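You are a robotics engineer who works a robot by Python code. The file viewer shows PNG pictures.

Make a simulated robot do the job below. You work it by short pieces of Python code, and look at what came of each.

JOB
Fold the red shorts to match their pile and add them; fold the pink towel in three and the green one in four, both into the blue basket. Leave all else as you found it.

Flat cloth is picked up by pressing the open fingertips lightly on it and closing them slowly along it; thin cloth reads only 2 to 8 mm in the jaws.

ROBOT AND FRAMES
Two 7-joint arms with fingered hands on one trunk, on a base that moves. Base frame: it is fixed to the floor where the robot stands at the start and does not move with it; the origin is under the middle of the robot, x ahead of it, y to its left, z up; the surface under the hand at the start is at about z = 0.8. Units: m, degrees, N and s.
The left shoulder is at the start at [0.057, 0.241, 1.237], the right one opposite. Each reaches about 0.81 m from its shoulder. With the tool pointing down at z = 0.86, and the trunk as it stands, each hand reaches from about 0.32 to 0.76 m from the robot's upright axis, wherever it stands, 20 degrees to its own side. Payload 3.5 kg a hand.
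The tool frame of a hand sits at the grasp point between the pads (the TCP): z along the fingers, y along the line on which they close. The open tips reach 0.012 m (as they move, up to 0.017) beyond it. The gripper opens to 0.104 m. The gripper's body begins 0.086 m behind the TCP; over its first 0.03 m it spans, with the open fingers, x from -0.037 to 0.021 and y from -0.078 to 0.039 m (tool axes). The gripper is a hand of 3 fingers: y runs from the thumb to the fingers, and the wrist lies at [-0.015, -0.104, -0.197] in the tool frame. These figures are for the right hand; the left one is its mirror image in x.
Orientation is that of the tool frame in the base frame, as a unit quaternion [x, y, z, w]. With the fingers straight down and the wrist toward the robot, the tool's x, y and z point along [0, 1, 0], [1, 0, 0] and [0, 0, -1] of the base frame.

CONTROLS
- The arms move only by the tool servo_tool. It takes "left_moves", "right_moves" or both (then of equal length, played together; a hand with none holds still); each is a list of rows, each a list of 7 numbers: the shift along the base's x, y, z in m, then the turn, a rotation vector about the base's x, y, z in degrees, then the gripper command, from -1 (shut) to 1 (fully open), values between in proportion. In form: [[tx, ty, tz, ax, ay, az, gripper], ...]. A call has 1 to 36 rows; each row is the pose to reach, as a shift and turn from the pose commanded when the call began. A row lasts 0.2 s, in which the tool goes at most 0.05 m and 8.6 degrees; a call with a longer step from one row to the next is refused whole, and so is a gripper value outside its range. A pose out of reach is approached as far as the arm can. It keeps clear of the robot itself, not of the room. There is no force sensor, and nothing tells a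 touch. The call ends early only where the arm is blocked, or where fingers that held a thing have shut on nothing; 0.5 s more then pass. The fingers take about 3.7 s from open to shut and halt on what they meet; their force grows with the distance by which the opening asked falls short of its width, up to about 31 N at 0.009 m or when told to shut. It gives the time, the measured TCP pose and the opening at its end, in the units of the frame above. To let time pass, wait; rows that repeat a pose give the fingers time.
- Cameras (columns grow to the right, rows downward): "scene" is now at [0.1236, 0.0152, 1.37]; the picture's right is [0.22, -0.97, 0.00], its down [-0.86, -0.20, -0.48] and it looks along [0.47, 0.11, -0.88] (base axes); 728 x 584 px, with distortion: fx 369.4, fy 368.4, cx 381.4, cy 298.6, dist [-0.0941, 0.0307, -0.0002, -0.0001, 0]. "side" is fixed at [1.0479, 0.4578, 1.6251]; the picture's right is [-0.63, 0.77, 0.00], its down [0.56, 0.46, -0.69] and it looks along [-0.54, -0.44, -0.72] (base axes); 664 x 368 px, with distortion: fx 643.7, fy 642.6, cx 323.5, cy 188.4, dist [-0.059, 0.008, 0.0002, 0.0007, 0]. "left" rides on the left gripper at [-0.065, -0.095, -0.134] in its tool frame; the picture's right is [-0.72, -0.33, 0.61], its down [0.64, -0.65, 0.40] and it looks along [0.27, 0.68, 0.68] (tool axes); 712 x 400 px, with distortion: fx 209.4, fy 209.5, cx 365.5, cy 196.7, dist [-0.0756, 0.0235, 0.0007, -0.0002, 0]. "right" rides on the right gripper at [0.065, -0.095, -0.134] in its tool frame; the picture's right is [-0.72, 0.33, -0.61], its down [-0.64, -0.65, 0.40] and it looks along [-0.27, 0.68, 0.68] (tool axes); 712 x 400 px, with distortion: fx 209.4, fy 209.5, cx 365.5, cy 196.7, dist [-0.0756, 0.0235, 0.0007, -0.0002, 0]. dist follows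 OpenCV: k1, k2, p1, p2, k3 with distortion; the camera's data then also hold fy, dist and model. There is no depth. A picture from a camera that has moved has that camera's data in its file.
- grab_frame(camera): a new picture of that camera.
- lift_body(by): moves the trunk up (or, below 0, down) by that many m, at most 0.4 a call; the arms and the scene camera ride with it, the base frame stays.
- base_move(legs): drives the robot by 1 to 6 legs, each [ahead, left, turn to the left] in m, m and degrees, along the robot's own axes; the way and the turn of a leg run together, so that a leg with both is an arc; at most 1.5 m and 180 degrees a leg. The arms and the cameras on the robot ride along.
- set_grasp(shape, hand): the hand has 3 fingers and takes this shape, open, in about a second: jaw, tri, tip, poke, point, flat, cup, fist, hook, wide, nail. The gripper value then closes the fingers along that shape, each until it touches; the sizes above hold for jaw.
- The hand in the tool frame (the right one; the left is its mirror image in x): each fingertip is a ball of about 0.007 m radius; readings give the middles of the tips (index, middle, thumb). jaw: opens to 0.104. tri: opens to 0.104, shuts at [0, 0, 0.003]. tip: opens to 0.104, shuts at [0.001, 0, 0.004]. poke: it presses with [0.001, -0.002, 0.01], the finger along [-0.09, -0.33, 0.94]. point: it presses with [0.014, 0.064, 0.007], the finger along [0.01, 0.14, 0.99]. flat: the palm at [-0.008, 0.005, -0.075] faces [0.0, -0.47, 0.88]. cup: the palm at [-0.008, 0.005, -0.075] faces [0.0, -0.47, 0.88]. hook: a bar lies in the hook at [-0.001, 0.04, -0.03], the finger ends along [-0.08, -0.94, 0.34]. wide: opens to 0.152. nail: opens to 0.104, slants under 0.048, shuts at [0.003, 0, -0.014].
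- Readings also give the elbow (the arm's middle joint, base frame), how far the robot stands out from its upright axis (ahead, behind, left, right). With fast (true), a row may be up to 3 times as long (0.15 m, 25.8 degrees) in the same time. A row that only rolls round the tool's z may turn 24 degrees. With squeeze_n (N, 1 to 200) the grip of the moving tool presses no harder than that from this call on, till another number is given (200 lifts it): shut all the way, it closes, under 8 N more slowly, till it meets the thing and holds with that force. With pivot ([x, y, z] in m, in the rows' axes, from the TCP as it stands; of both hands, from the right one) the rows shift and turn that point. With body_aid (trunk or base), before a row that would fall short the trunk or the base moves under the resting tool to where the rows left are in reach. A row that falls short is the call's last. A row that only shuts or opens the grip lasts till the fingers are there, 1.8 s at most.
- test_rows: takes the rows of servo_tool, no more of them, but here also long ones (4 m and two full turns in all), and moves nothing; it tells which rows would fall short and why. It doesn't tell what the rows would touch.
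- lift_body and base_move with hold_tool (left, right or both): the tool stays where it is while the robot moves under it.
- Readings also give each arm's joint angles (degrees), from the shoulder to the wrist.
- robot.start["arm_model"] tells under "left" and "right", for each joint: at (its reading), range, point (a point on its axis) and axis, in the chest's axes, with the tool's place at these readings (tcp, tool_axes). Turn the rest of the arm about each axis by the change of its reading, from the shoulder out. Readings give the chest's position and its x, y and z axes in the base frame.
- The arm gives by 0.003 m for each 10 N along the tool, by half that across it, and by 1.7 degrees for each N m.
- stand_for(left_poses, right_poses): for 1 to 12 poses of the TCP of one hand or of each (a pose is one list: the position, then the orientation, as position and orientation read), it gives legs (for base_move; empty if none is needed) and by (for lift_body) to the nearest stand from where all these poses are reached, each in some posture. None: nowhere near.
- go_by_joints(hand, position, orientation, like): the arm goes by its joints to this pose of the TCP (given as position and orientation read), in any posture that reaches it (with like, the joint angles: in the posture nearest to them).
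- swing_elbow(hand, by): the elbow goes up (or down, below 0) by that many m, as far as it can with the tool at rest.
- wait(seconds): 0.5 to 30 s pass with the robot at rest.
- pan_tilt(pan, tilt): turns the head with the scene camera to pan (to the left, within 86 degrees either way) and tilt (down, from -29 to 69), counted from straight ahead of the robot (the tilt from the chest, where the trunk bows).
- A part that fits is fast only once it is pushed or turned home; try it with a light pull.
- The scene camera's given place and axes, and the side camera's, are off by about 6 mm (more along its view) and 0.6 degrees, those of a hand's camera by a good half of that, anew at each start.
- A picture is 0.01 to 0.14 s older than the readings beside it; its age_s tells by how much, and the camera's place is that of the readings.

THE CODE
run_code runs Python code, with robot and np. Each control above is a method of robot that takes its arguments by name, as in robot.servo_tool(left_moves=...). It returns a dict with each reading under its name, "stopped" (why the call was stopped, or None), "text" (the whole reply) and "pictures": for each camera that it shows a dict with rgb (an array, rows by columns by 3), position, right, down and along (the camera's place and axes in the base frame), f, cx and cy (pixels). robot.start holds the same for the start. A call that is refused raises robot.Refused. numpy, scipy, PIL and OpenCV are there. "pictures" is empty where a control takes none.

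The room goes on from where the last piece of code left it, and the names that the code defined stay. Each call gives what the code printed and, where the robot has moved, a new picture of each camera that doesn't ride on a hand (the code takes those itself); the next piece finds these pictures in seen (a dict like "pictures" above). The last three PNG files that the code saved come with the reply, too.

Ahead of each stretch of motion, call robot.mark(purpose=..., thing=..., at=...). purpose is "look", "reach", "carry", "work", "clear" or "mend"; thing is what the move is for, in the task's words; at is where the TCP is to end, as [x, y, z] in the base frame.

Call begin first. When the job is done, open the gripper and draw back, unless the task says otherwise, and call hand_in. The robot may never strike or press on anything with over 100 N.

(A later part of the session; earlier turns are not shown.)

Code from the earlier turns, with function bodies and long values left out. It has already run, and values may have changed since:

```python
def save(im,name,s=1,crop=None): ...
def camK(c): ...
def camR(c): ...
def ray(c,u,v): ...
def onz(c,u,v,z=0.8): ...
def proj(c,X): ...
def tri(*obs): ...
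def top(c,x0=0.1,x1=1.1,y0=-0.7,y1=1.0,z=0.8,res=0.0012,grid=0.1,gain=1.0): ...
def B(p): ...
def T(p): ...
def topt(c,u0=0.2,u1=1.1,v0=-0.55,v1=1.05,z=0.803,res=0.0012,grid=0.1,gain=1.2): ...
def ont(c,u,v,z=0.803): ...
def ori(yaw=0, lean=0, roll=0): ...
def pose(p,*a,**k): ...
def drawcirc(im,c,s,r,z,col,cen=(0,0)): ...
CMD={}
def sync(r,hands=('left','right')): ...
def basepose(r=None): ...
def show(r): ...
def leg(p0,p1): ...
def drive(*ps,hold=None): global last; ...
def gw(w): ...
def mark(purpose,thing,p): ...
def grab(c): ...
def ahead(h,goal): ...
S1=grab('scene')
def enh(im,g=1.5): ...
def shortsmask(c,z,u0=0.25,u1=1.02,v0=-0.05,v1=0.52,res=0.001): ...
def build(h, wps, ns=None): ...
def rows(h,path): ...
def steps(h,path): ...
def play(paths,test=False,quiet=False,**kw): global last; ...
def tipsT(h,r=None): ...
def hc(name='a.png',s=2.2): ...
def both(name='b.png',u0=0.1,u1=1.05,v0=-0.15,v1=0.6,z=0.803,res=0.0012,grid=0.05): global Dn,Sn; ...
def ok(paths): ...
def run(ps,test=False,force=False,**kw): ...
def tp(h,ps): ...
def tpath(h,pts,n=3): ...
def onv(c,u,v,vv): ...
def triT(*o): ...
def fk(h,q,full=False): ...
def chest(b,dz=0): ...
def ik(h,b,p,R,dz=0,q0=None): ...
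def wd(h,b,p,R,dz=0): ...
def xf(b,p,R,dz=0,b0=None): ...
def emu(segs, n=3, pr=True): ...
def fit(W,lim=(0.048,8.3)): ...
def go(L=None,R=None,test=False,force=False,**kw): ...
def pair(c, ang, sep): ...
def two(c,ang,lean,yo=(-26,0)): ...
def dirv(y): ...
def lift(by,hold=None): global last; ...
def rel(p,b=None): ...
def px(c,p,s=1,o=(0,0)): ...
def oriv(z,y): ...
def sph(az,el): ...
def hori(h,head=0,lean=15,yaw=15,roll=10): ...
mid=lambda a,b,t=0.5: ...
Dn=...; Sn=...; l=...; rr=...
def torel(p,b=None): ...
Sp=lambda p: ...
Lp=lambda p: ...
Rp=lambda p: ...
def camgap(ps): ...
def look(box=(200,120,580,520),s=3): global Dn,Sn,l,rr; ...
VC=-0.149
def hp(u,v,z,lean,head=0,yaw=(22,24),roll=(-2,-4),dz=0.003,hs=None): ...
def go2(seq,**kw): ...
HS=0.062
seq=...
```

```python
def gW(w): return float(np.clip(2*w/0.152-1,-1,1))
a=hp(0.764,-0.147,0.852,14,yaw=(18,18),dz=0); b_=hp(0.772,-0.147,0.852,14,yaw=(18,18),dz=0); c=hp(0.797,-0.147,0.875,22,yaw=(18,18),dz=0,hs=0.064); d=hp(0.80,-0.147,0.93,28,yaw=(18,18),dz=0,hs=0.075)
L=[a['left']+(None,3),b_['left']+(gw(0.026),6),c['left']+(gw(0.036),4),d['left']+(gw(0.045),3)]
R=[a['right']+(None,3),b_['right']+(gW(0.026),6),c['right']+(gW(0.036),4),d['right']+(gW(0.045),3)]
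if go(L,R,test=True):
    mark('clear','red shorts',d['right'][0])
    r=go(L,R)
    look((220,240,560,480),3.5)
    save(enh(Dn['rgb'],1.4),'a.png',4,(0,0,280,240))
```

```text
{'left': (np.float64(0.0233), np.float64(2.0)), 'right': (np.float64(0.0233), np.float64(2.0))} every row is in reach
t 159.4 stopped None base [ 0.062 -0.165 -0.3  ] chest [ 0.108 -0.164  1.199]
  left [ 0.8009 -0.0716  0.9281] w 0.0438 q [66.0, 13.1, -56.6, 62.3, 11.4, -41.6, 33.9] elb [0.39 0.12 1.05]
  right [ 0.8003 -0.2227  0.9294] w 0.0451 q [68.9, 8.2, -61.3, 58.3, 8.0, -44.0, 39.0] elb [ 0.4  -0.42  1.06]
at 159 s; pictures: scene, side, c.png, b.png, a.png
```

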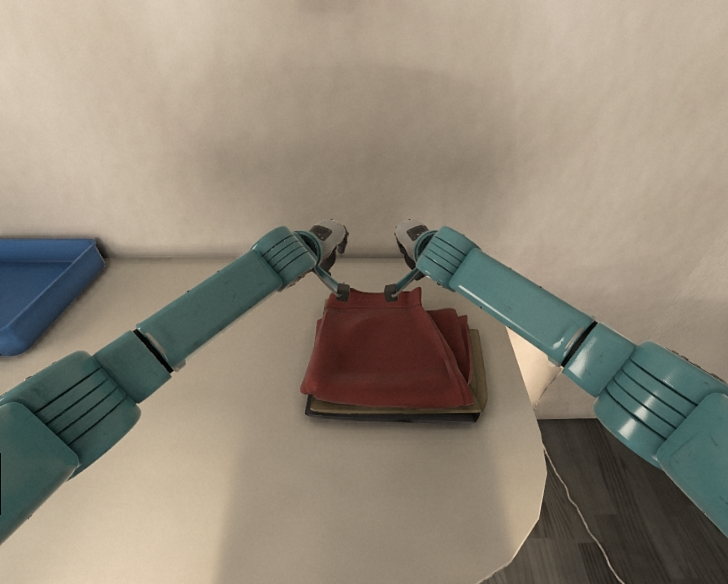

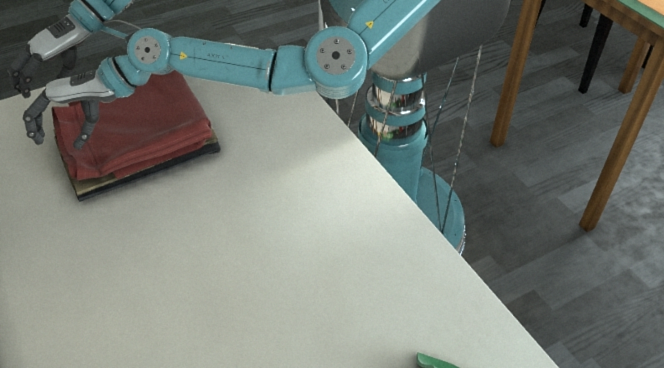

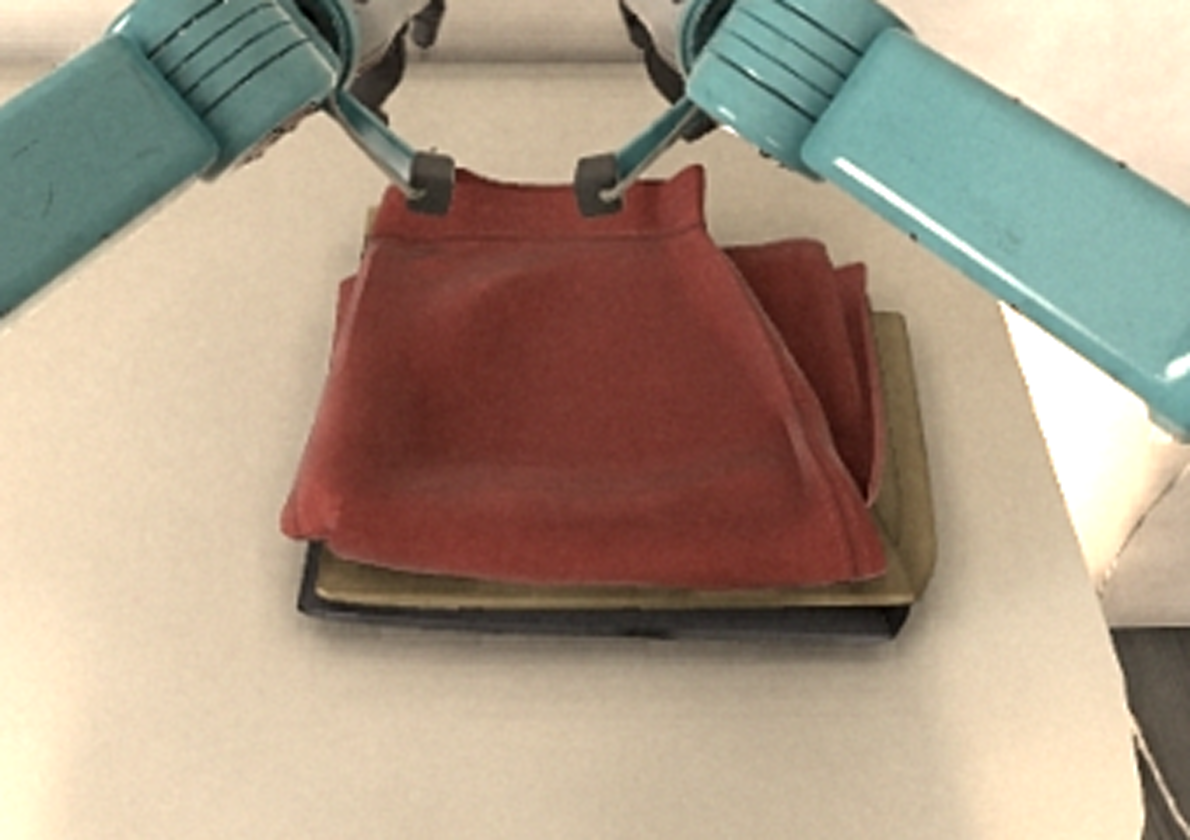

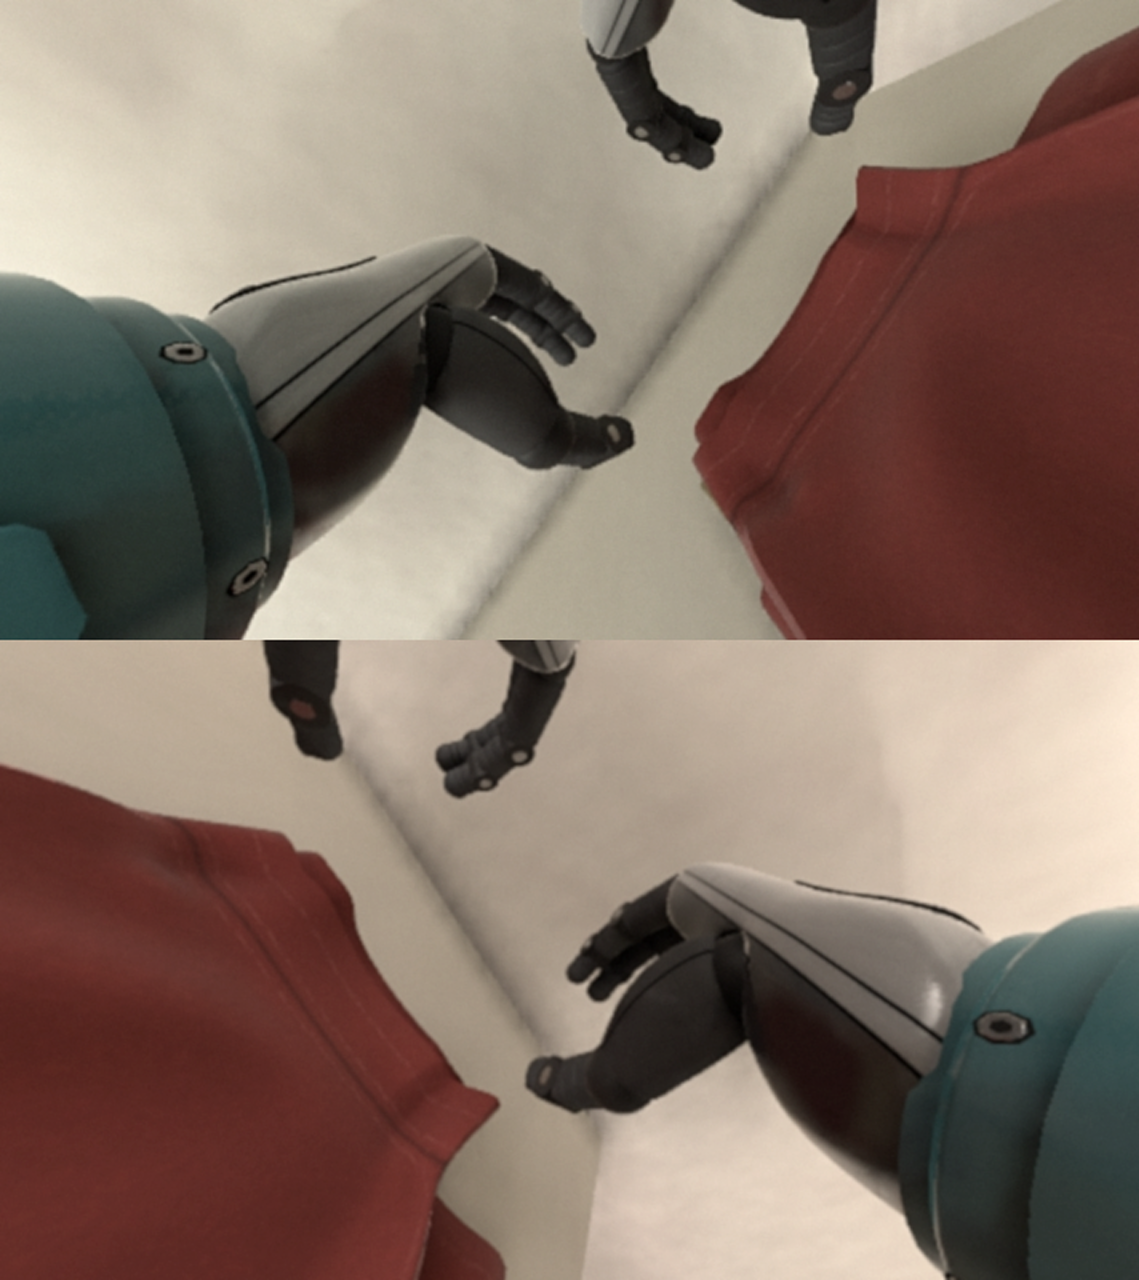

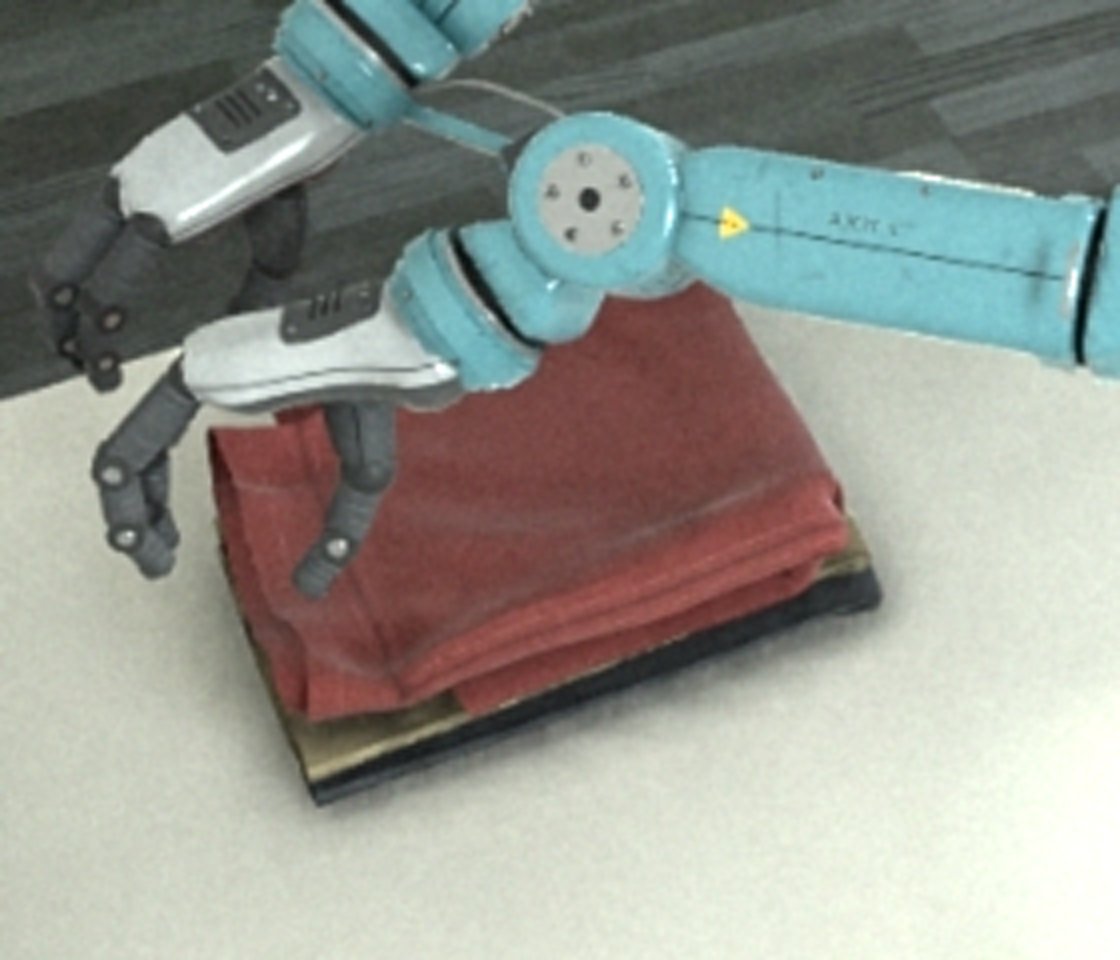

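```python
Sp=lambda p:px(Sn,p,3.5,(220,240)); Dp=lambda p:px(Dn,p,4)
print('fold left',triT(Sp((288,520)),Dp((838,520))))
print('waist right',triT(Sp((703,167)),Dp((210,428)),px(l,(860,168),1.6),px(rr,(499,1103-640),1.6)))
print('waist seam left',triT(Sp((368,236)),Dp((405,690)),px(l,(738,512),1.6)))
print('hem inseam',triT(Sp((340,282)),Dp((465,712))))
print('tan near left',triT(Sp((318,597)),Dp((866,560))))
save(np.hstack([topt(c,0.45,0.9,-0.42,0.02,z=0.845,res=0.0007,grid=0.05,gain=1.4) for c in (Sn,Dn)]),'a.png')
print([ (z,(proj(Dn,B([0.55,-0.05,z]))*4).round(0)) for z in (0.82,0.84,0.86,0.88)])
```

```text
fold left (array([ 0.5558, -0.0423,  0.8679]), array([0.0055, 0.0055]))
waist right (array([ 0.7941, -0.2441,  0.8706]), array([0.002 , 0.0041, 0.0033, 0.0057]))
waist seam left (array([ 0.7592, -0.0565,  0.846 ]), array([0.006 , 0.0014, 0.0053]))
hem inseam (array([ 0.7367, -0.0384,  0.836 ]), array([0.0045, 0.0045]))
tan near left (array([ 0.5414, -0.0534,  0.8288]), array([0.0069, 0.0069]))
[(0.82, array([866., 588.])), (0.84, array([861., 555.])), (0.86, array([856., 522.])), (0.88, array([851., 489.]))]
at 159 s; pictures: a.png
```

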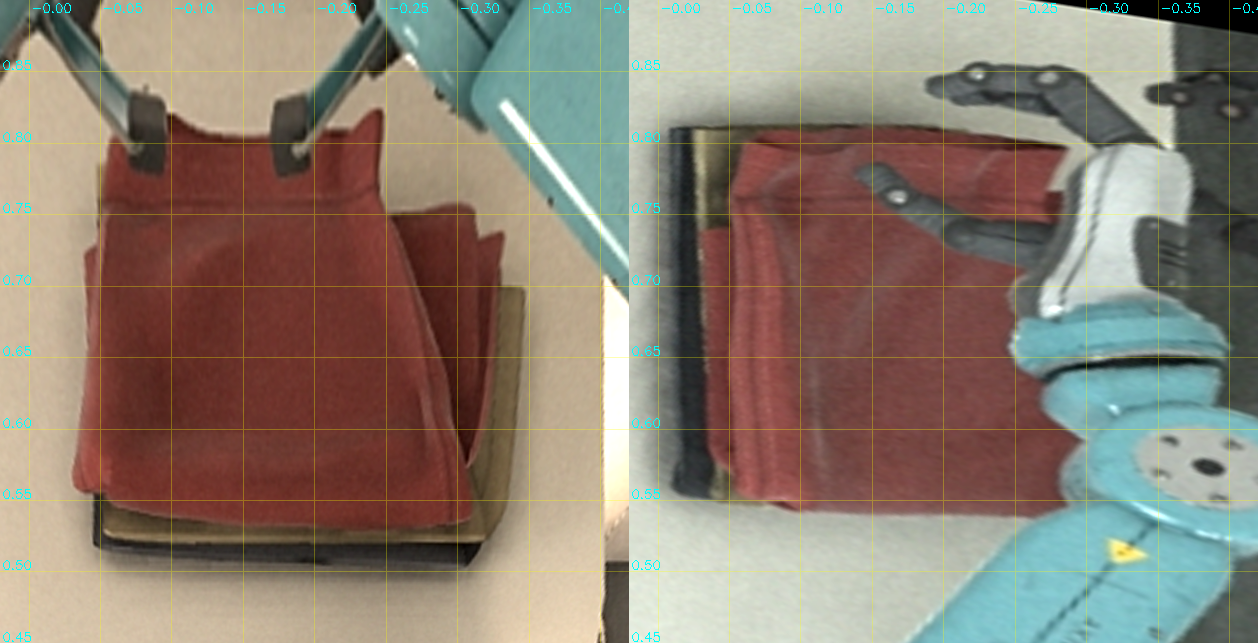

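```python
mark('work','red shorts',(0.55,-0.25,0.80))
last=robot.set_grasp(shape='flat',hand='left'); last=robot.set_grasp(shape='flat',hand='right')
CMD['left'][2]=CMD['right'][2]=1.0
print(last['left_fingertips'],last['right_fingertips']); show(last)
l=grab('left'); rr=grab('right'); save(np.vstack([enh(l['rgb'],1.3),enh(rr['rgb'],1.3)]),'b.png',1.6)
```

```text
[[-0.0113, 0.0958, -0.024], [0.0111, 0.1066, -0.0197], [-0.0404, 0.0563, -0.0466]] [[0.0125, 0.0948, -0.023], [-0.011, 0.1044, -0.0159], [0.0456, 0.0524, -0.0454]]
t 161.2 stopped None base [ 0.062 -0.165 -0.3  ] chest [ 0.108 -0.164  1.199]
  left [ 0.8003 -0.0717  0.9287] w 0.0 q [66.0, 13.2, -56.6, 62.5, 11.4, -41.7, 33.9] elb [0.39 0.12 1.05]
  right [ 0.8001 -0.2225  0.9294] w 0.0 q [68.9, 8.1, -61.3, 58.3, 8.0, -44.0, 39.0] elb [ 0.4  -0.42  1.06]
at 161 s; pictures: scene, side, b.png
```

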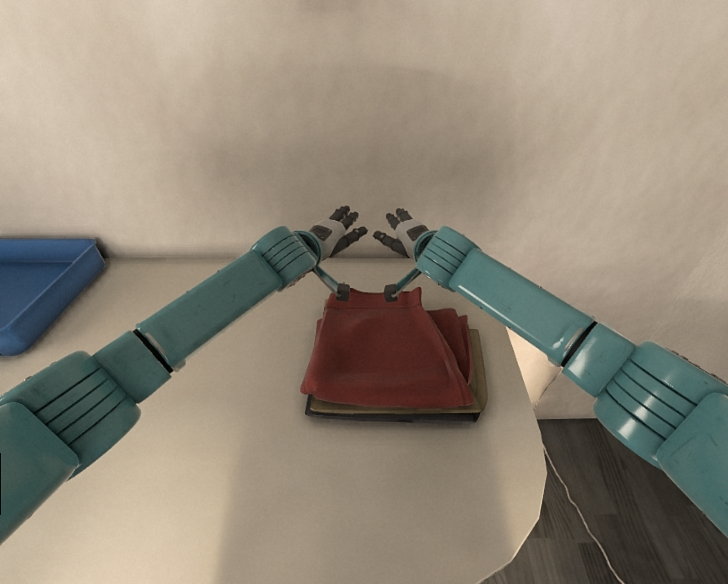

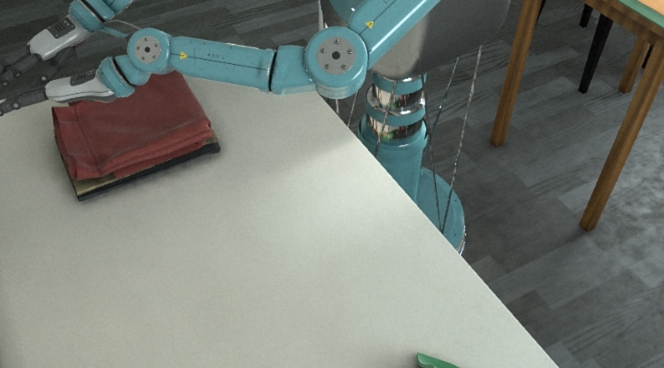

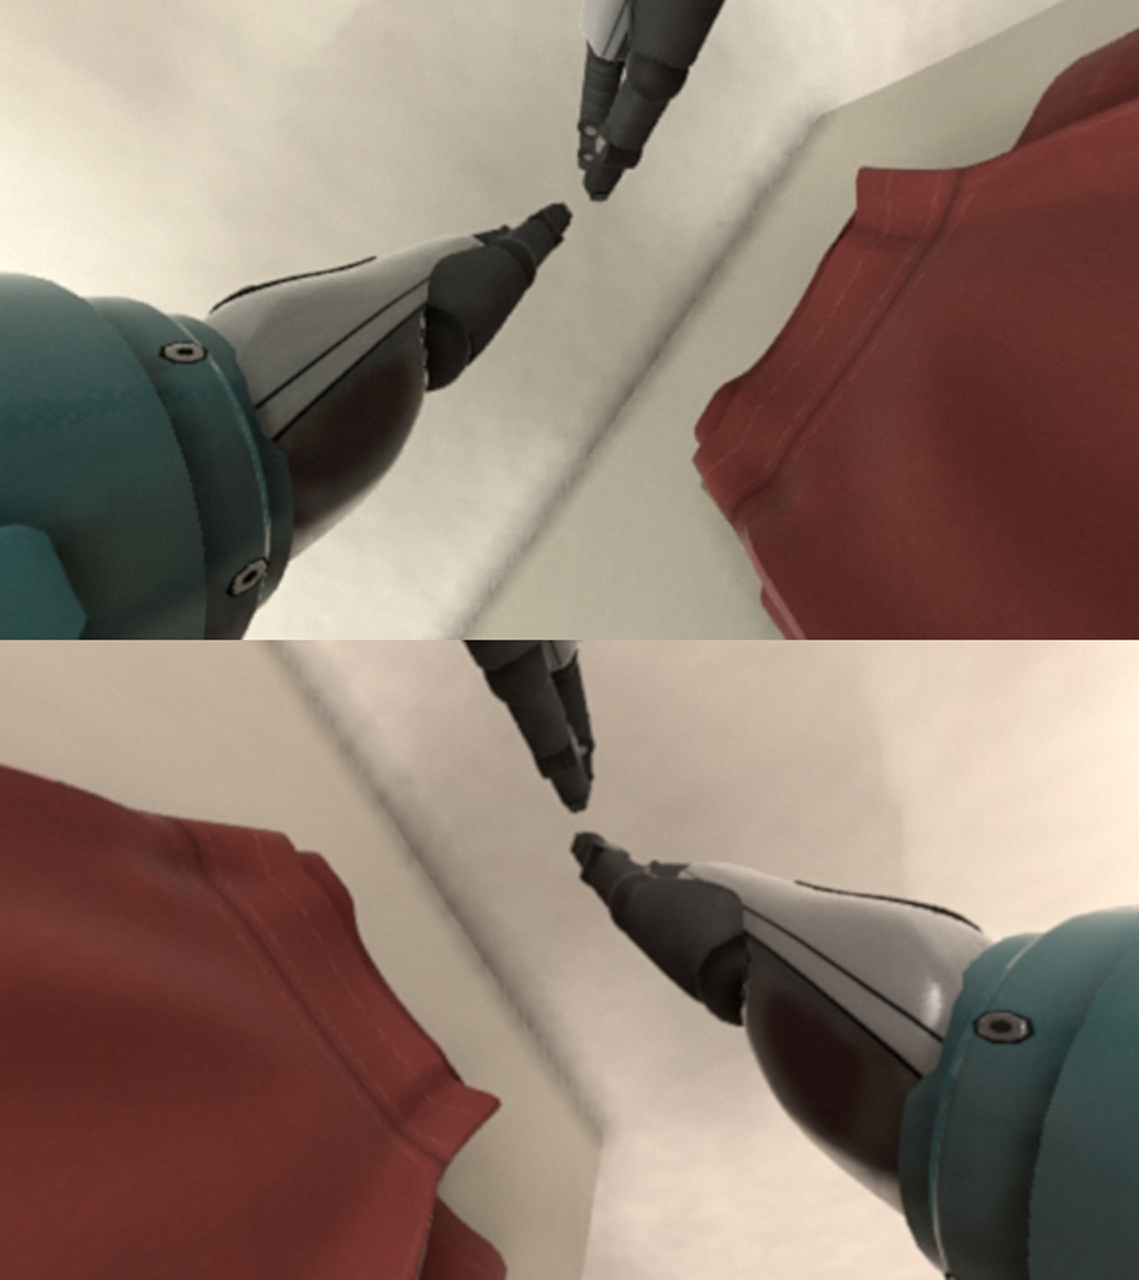

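```python
def by_point(p,R,tool): return np.array(p,float)-T(R.apply(tool))
RL=ori(-14,23); RR=ori(14,23)
tl=[0.011,0.1055,-0.018]; tr=[-0.011,0.1055,-0.018]
def pat(u,z): return by_point((u,-0.072,z),RL,tl),by_point((u,-0.268,z),RR,tr)
a=pat(0.66,0.935); b_=pat(0.622,0.89); c=pat(0.62,0.841)
L=[(a[0],RL,None,6),(b_[0],None,None,2),(c[0],None,None,5),(None,None,None,3)]
R=[(a[1],RR,None,6),(b_[1],None,None,2),(c[1],None,None,5),(None,None,None,3)]
if go(L,R,test=True):
    mark('work','red shorts',c[1])
    r=go(L,R); print(c,tipsT('left').round(3),tipsT('right').round(3))
    Dp_=grab('side')
    d=pat(0.60,0.99)
    mark('clear','red shorts',d[1])
    r=go([(b_[0],None,None,3),(d[0],ori(-8,12),None,4)],[(b_[1],None,None,3),(d[1],ori(8,12),None,4)])
    look((220,240,560,480),3.5)
    save(np.vstack([enh(c['rgb'],1.4)[30:230,20:300] for c in (Dp_,Dn)]),'a.png',3.5)
```

```text
{'left': (np.float64(0.0421), np.float64(1.53)), 'right': (np.float64(0.0442), np.float64(1.73))} every row is in reach
t 165.2 stopped None base [ 0.062 -0.165 -0.3  ] chest [ 0.107 -0.164  1.199]
  left [ 0.5309 -0.061   0.7847] w 0.0 q [22.2, 34.3, -57.1, 112.4, -20.8, -52.0, 63.4] elb [0.21 0.23 0.95]
  right [ 0.5308 -0.2787  0.785 ] w 0.0 q [25.5, 38.0, -61.1, 113.1, -20.4, -52.3, 67.6] elb [ 0.22 -0.57  0.96]
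(array([ 0.52993452, -0.0608809 ,  0.78320878]), array([ 0.52993452, -0.2791191 ,  0.78320878])) [[ 0.604 -0.091  0.847]
 [ 0.62  -0.072  0.847]
 [ 0.553 -0.108  0.851]] [[ 0.605 -0.247  0.852]
 [ 0.621 -0.267  0.847]
 [ 0.552 -0.231  0.85 ]]
t 167.2 stopped None base [ 0.062 -0.165 -0.3  ] chest [ 0.108 -0.164  1.198]
  left [ 0.5099 -0.0602  0.9308] w 0.096 q [38.9, 29.5, -50.2, 134.2, 7.2, -95.7, 51.9] elb [0.29 0.21 0.97]
  right [ 0.5101 -0.2789  0.9316] w 0.0 q [42.5, 34.6, -53.2, 135.0, 11.1, -93.5, 56.3] elb [ 0.29 -0.56  0.99]
at 167 s; pictures: scene, side, c.png, b.png, a.png
```

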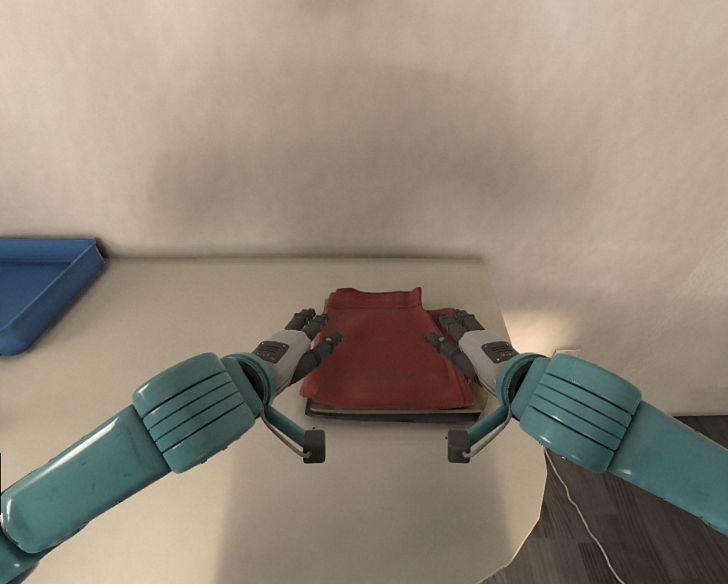

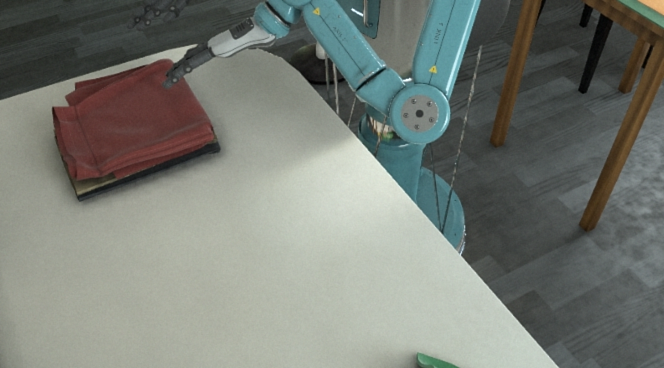

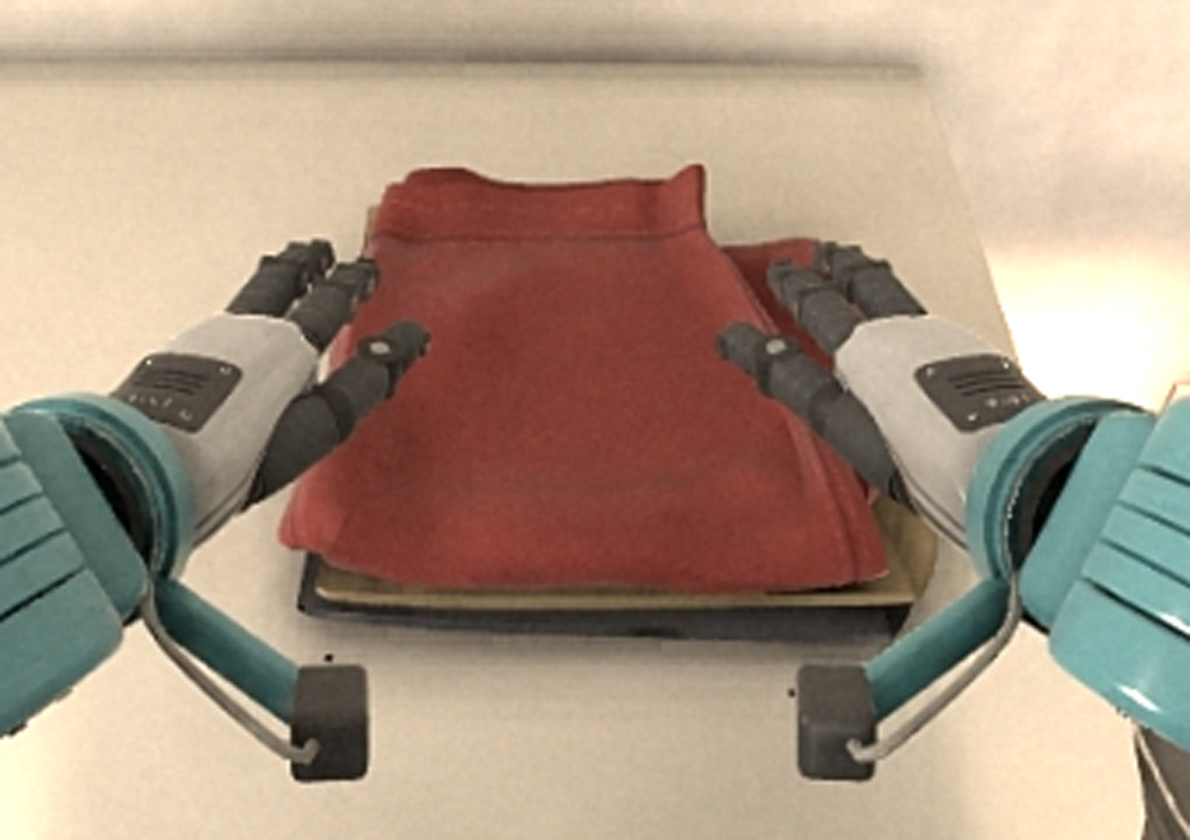

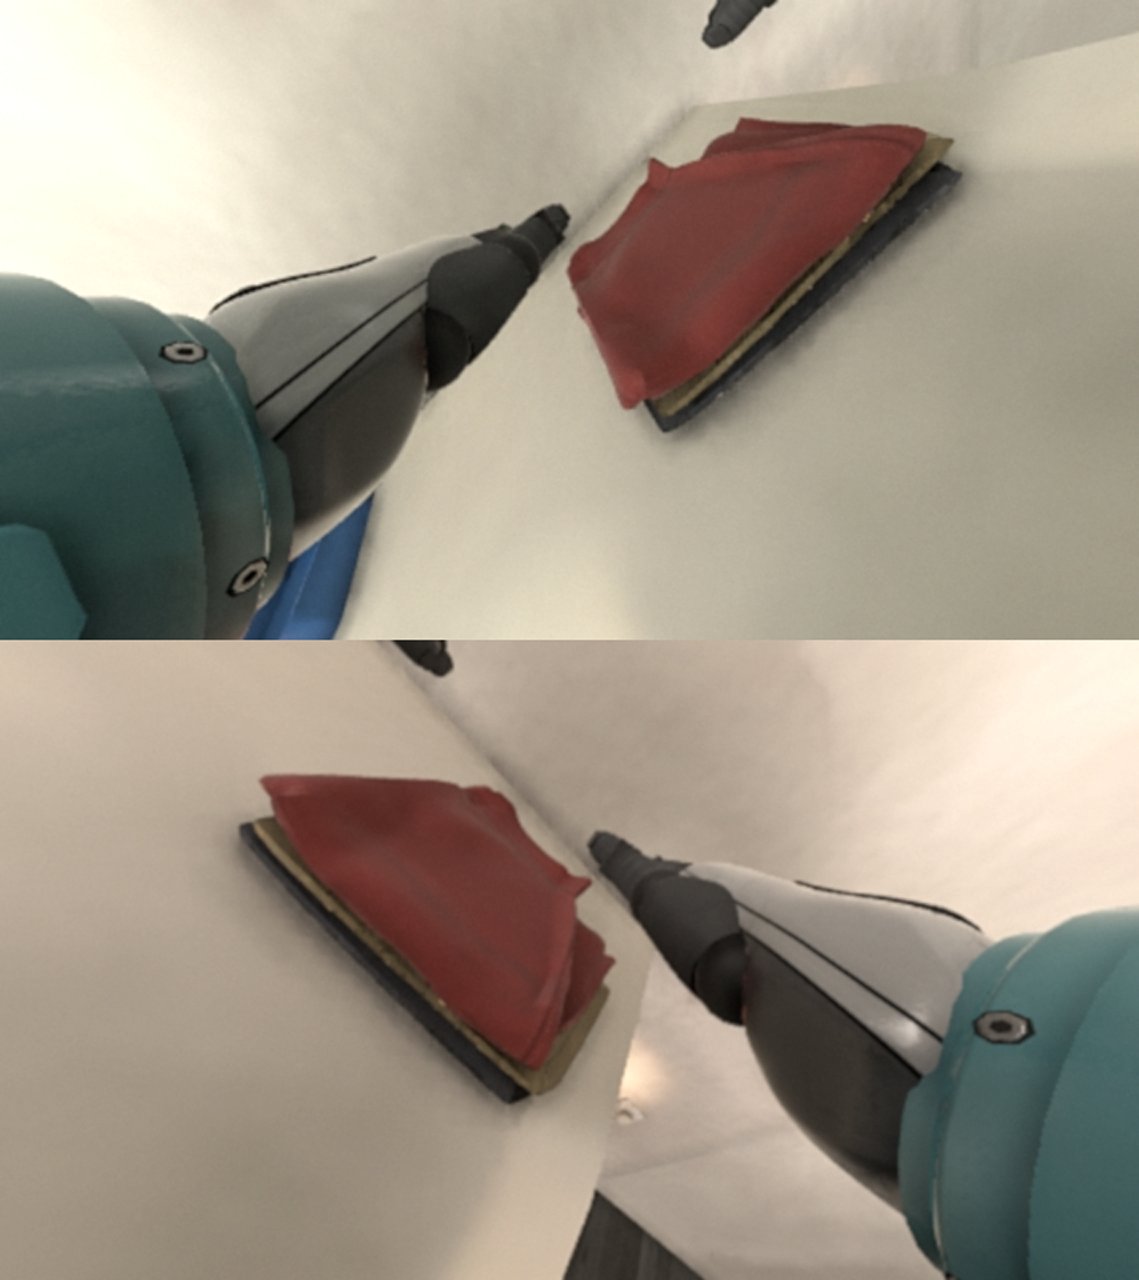

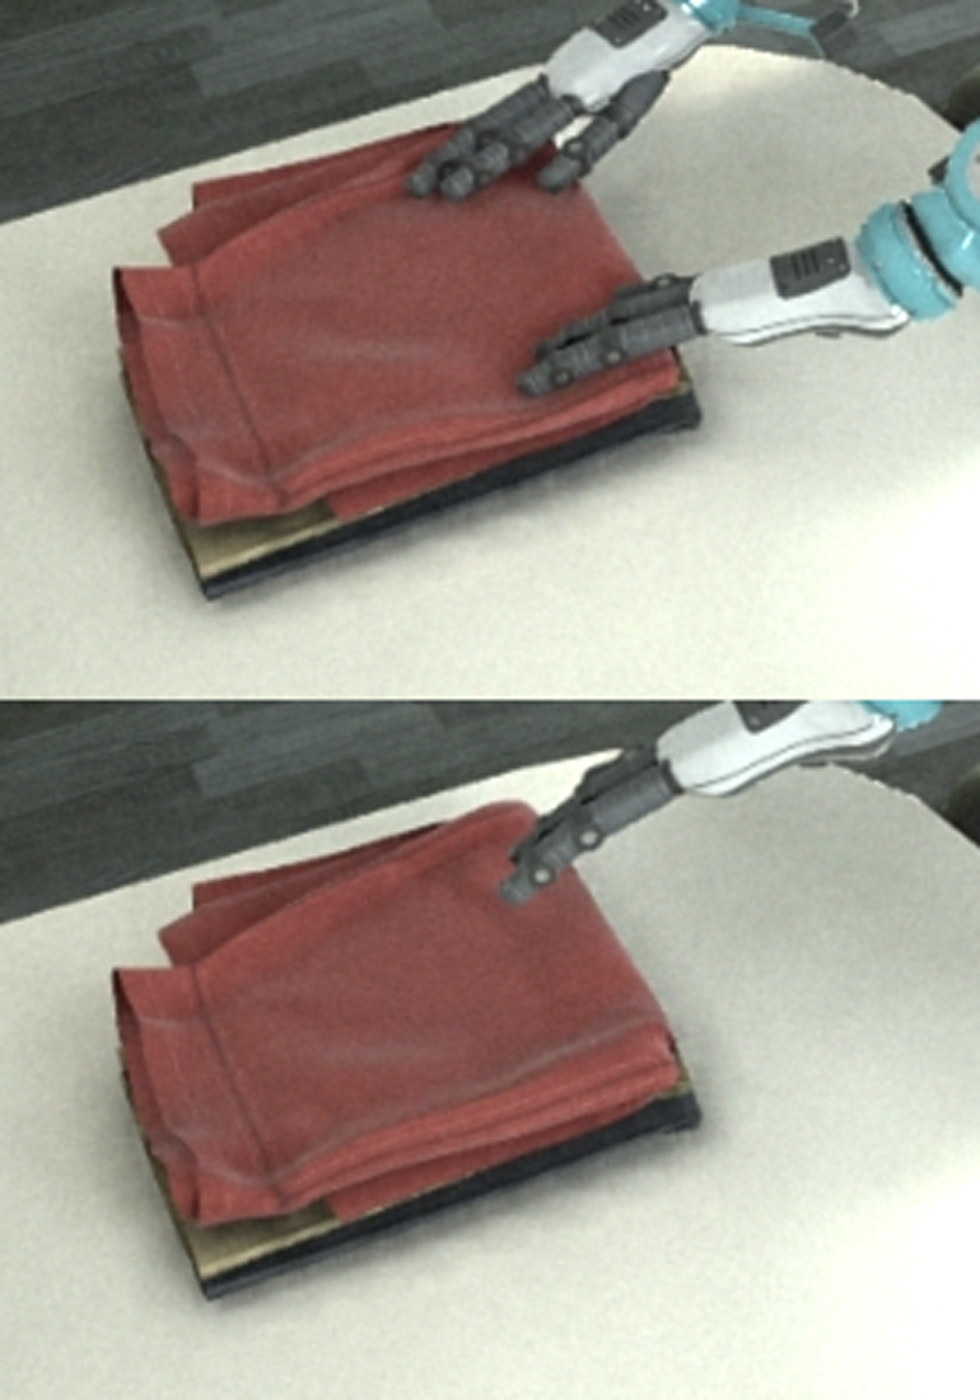

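```python
goal=(-0.02,0.52,0)
mark('reach','pink towel',ahead('left',goal))
last=robot.set_grasp(shape='jaw',hand='left'); last=robot.set_grasp(shape='jaw',hand='right')
r=drive(goal)
l=grab('left'); rr=grab('right'); Dn=grab('side'); Sn=grab('scene')
save(enh(Sn['rgb'],1.4),'c.png',2)
save(np.vstack([enh(l['rgb'],1.3),enh(rr['rgb'],1.3)]),'b.png',1.6)
```

```text
t 172.9 stopped None base [-0.024  0.522  0.5  ] chest [0.023 0.525 1.198]
  left [0.4242 0.6322 0.9305] w 0.1037 q [38.9, 29.5, -50.2, 134.1, 7.1, -95.6, 51.9] elb [0.2  0.9  0.97]
  right [0.426  0.4136 0.9315] w 0.104 q [42.5, 34.6, -53.3, 135.0, 11.0, -93.5, 56.3] elb [0.21 0.13 0.99]
at 173 s; pictures: scene, side, c.png, b.png
```

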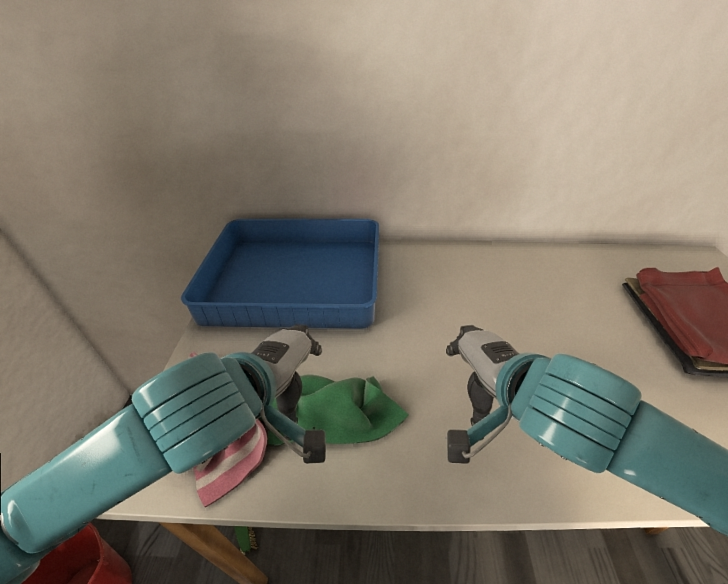

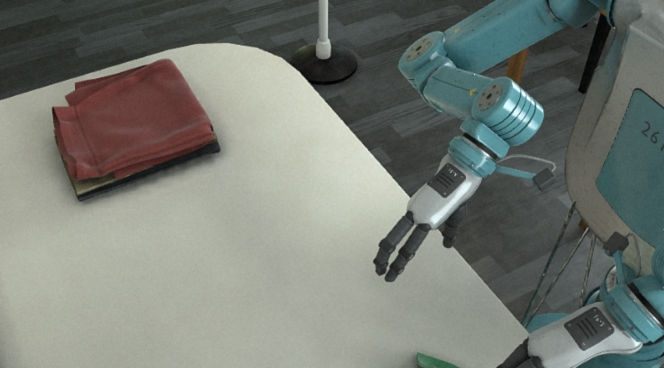

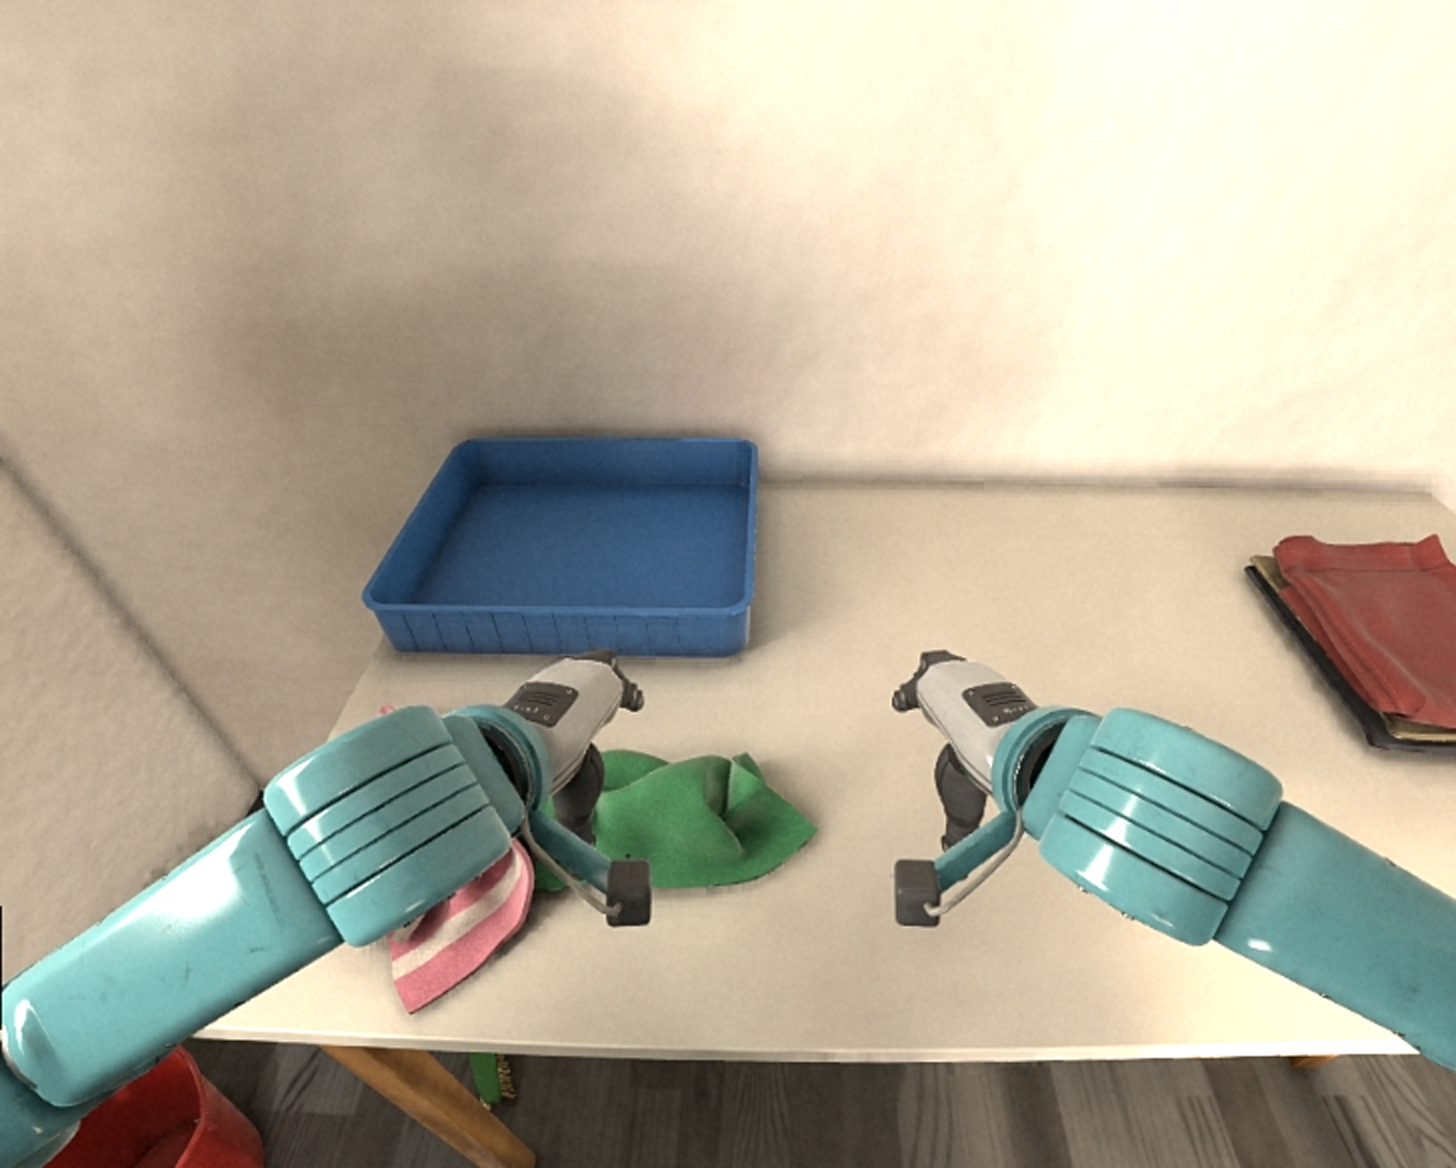

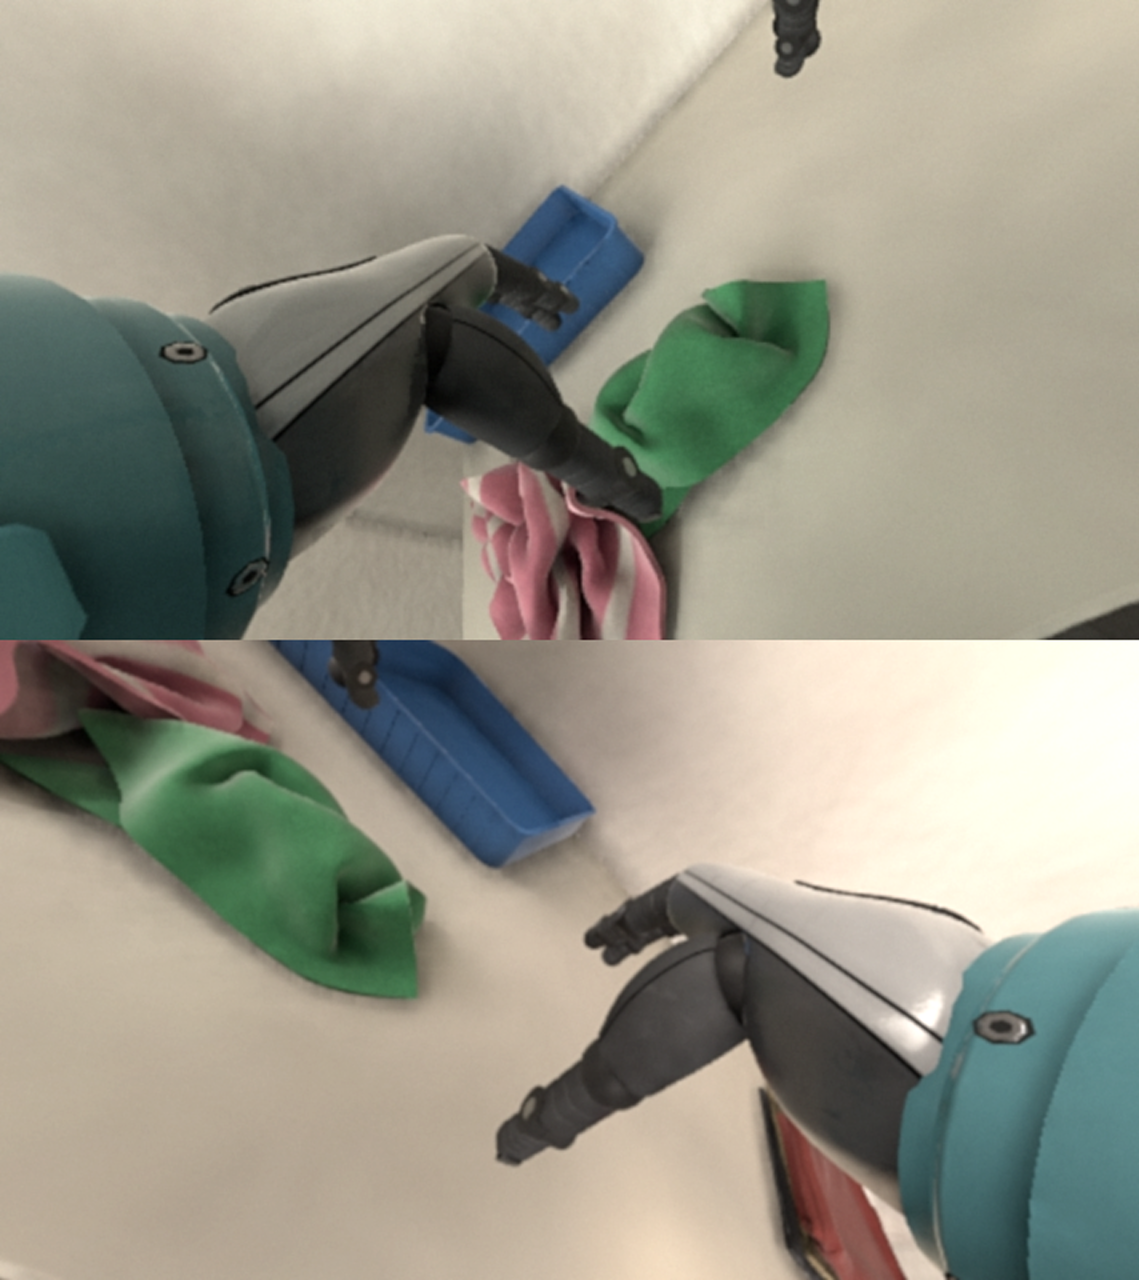

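```python
save(np.hstack([topt(c,0.25,0.68,0.45,1.0,z=0.805,res=0.0008,grid=0.05,gain=1.3) for c in (Sn,S1)]),'a.png')
save(np.hstack([topt(c,0.25,0.68,0.45,1.0,z=0.805,res=0.0008,grid=0.05,gain=1.3) for c in (l,rr)]),'b.png')
print('corner',ont(Sn,411/2,1013/2,0.803))
for n,a,b_ in [('rim near left',(364,603),(187,543)),('rim near right',(745,610),(493,545)),('rim far right',(757,441),(549,412)),('rim far left',(463,439),(305,415))]:
    print(n,triT(px(Sn,a,2),px(S1,b_,2)))
for p in [(397,652),(742,655),(745,487),(478,485)]: print(ont(Sn,p[0]/2,p[1]/2,0.803).round(3))
save(topt(Sn,0.6,1.05,0.48,1.02,z=0.878,res=0.0008,grid=0.05),'c.png')
```

```text
corner [0.30472478 0.77579146 0.803     ]
rim near left (array([0.6538, 0.9232, 0.8769]), array([0.0003, 0.0003]))
rim near right (array([0.6629, 0.5481, 0.8619]), array([0.0001, 0.0001]))
rim far right (array([0.9585, 0.5405, 0.8796]), array([0.0006, 0.0006]))
rim far left (array([0.9735, 0.9249, 0.8758]), array([0.0007, 0.0007]))
[0.657 0.915 0.803]
[0.657 0.552 0.803]
[0.967 0.557 0.803]
[0.973 0.922 0.803]
at 173 s; pictures: a.png, b.png, c.png
```

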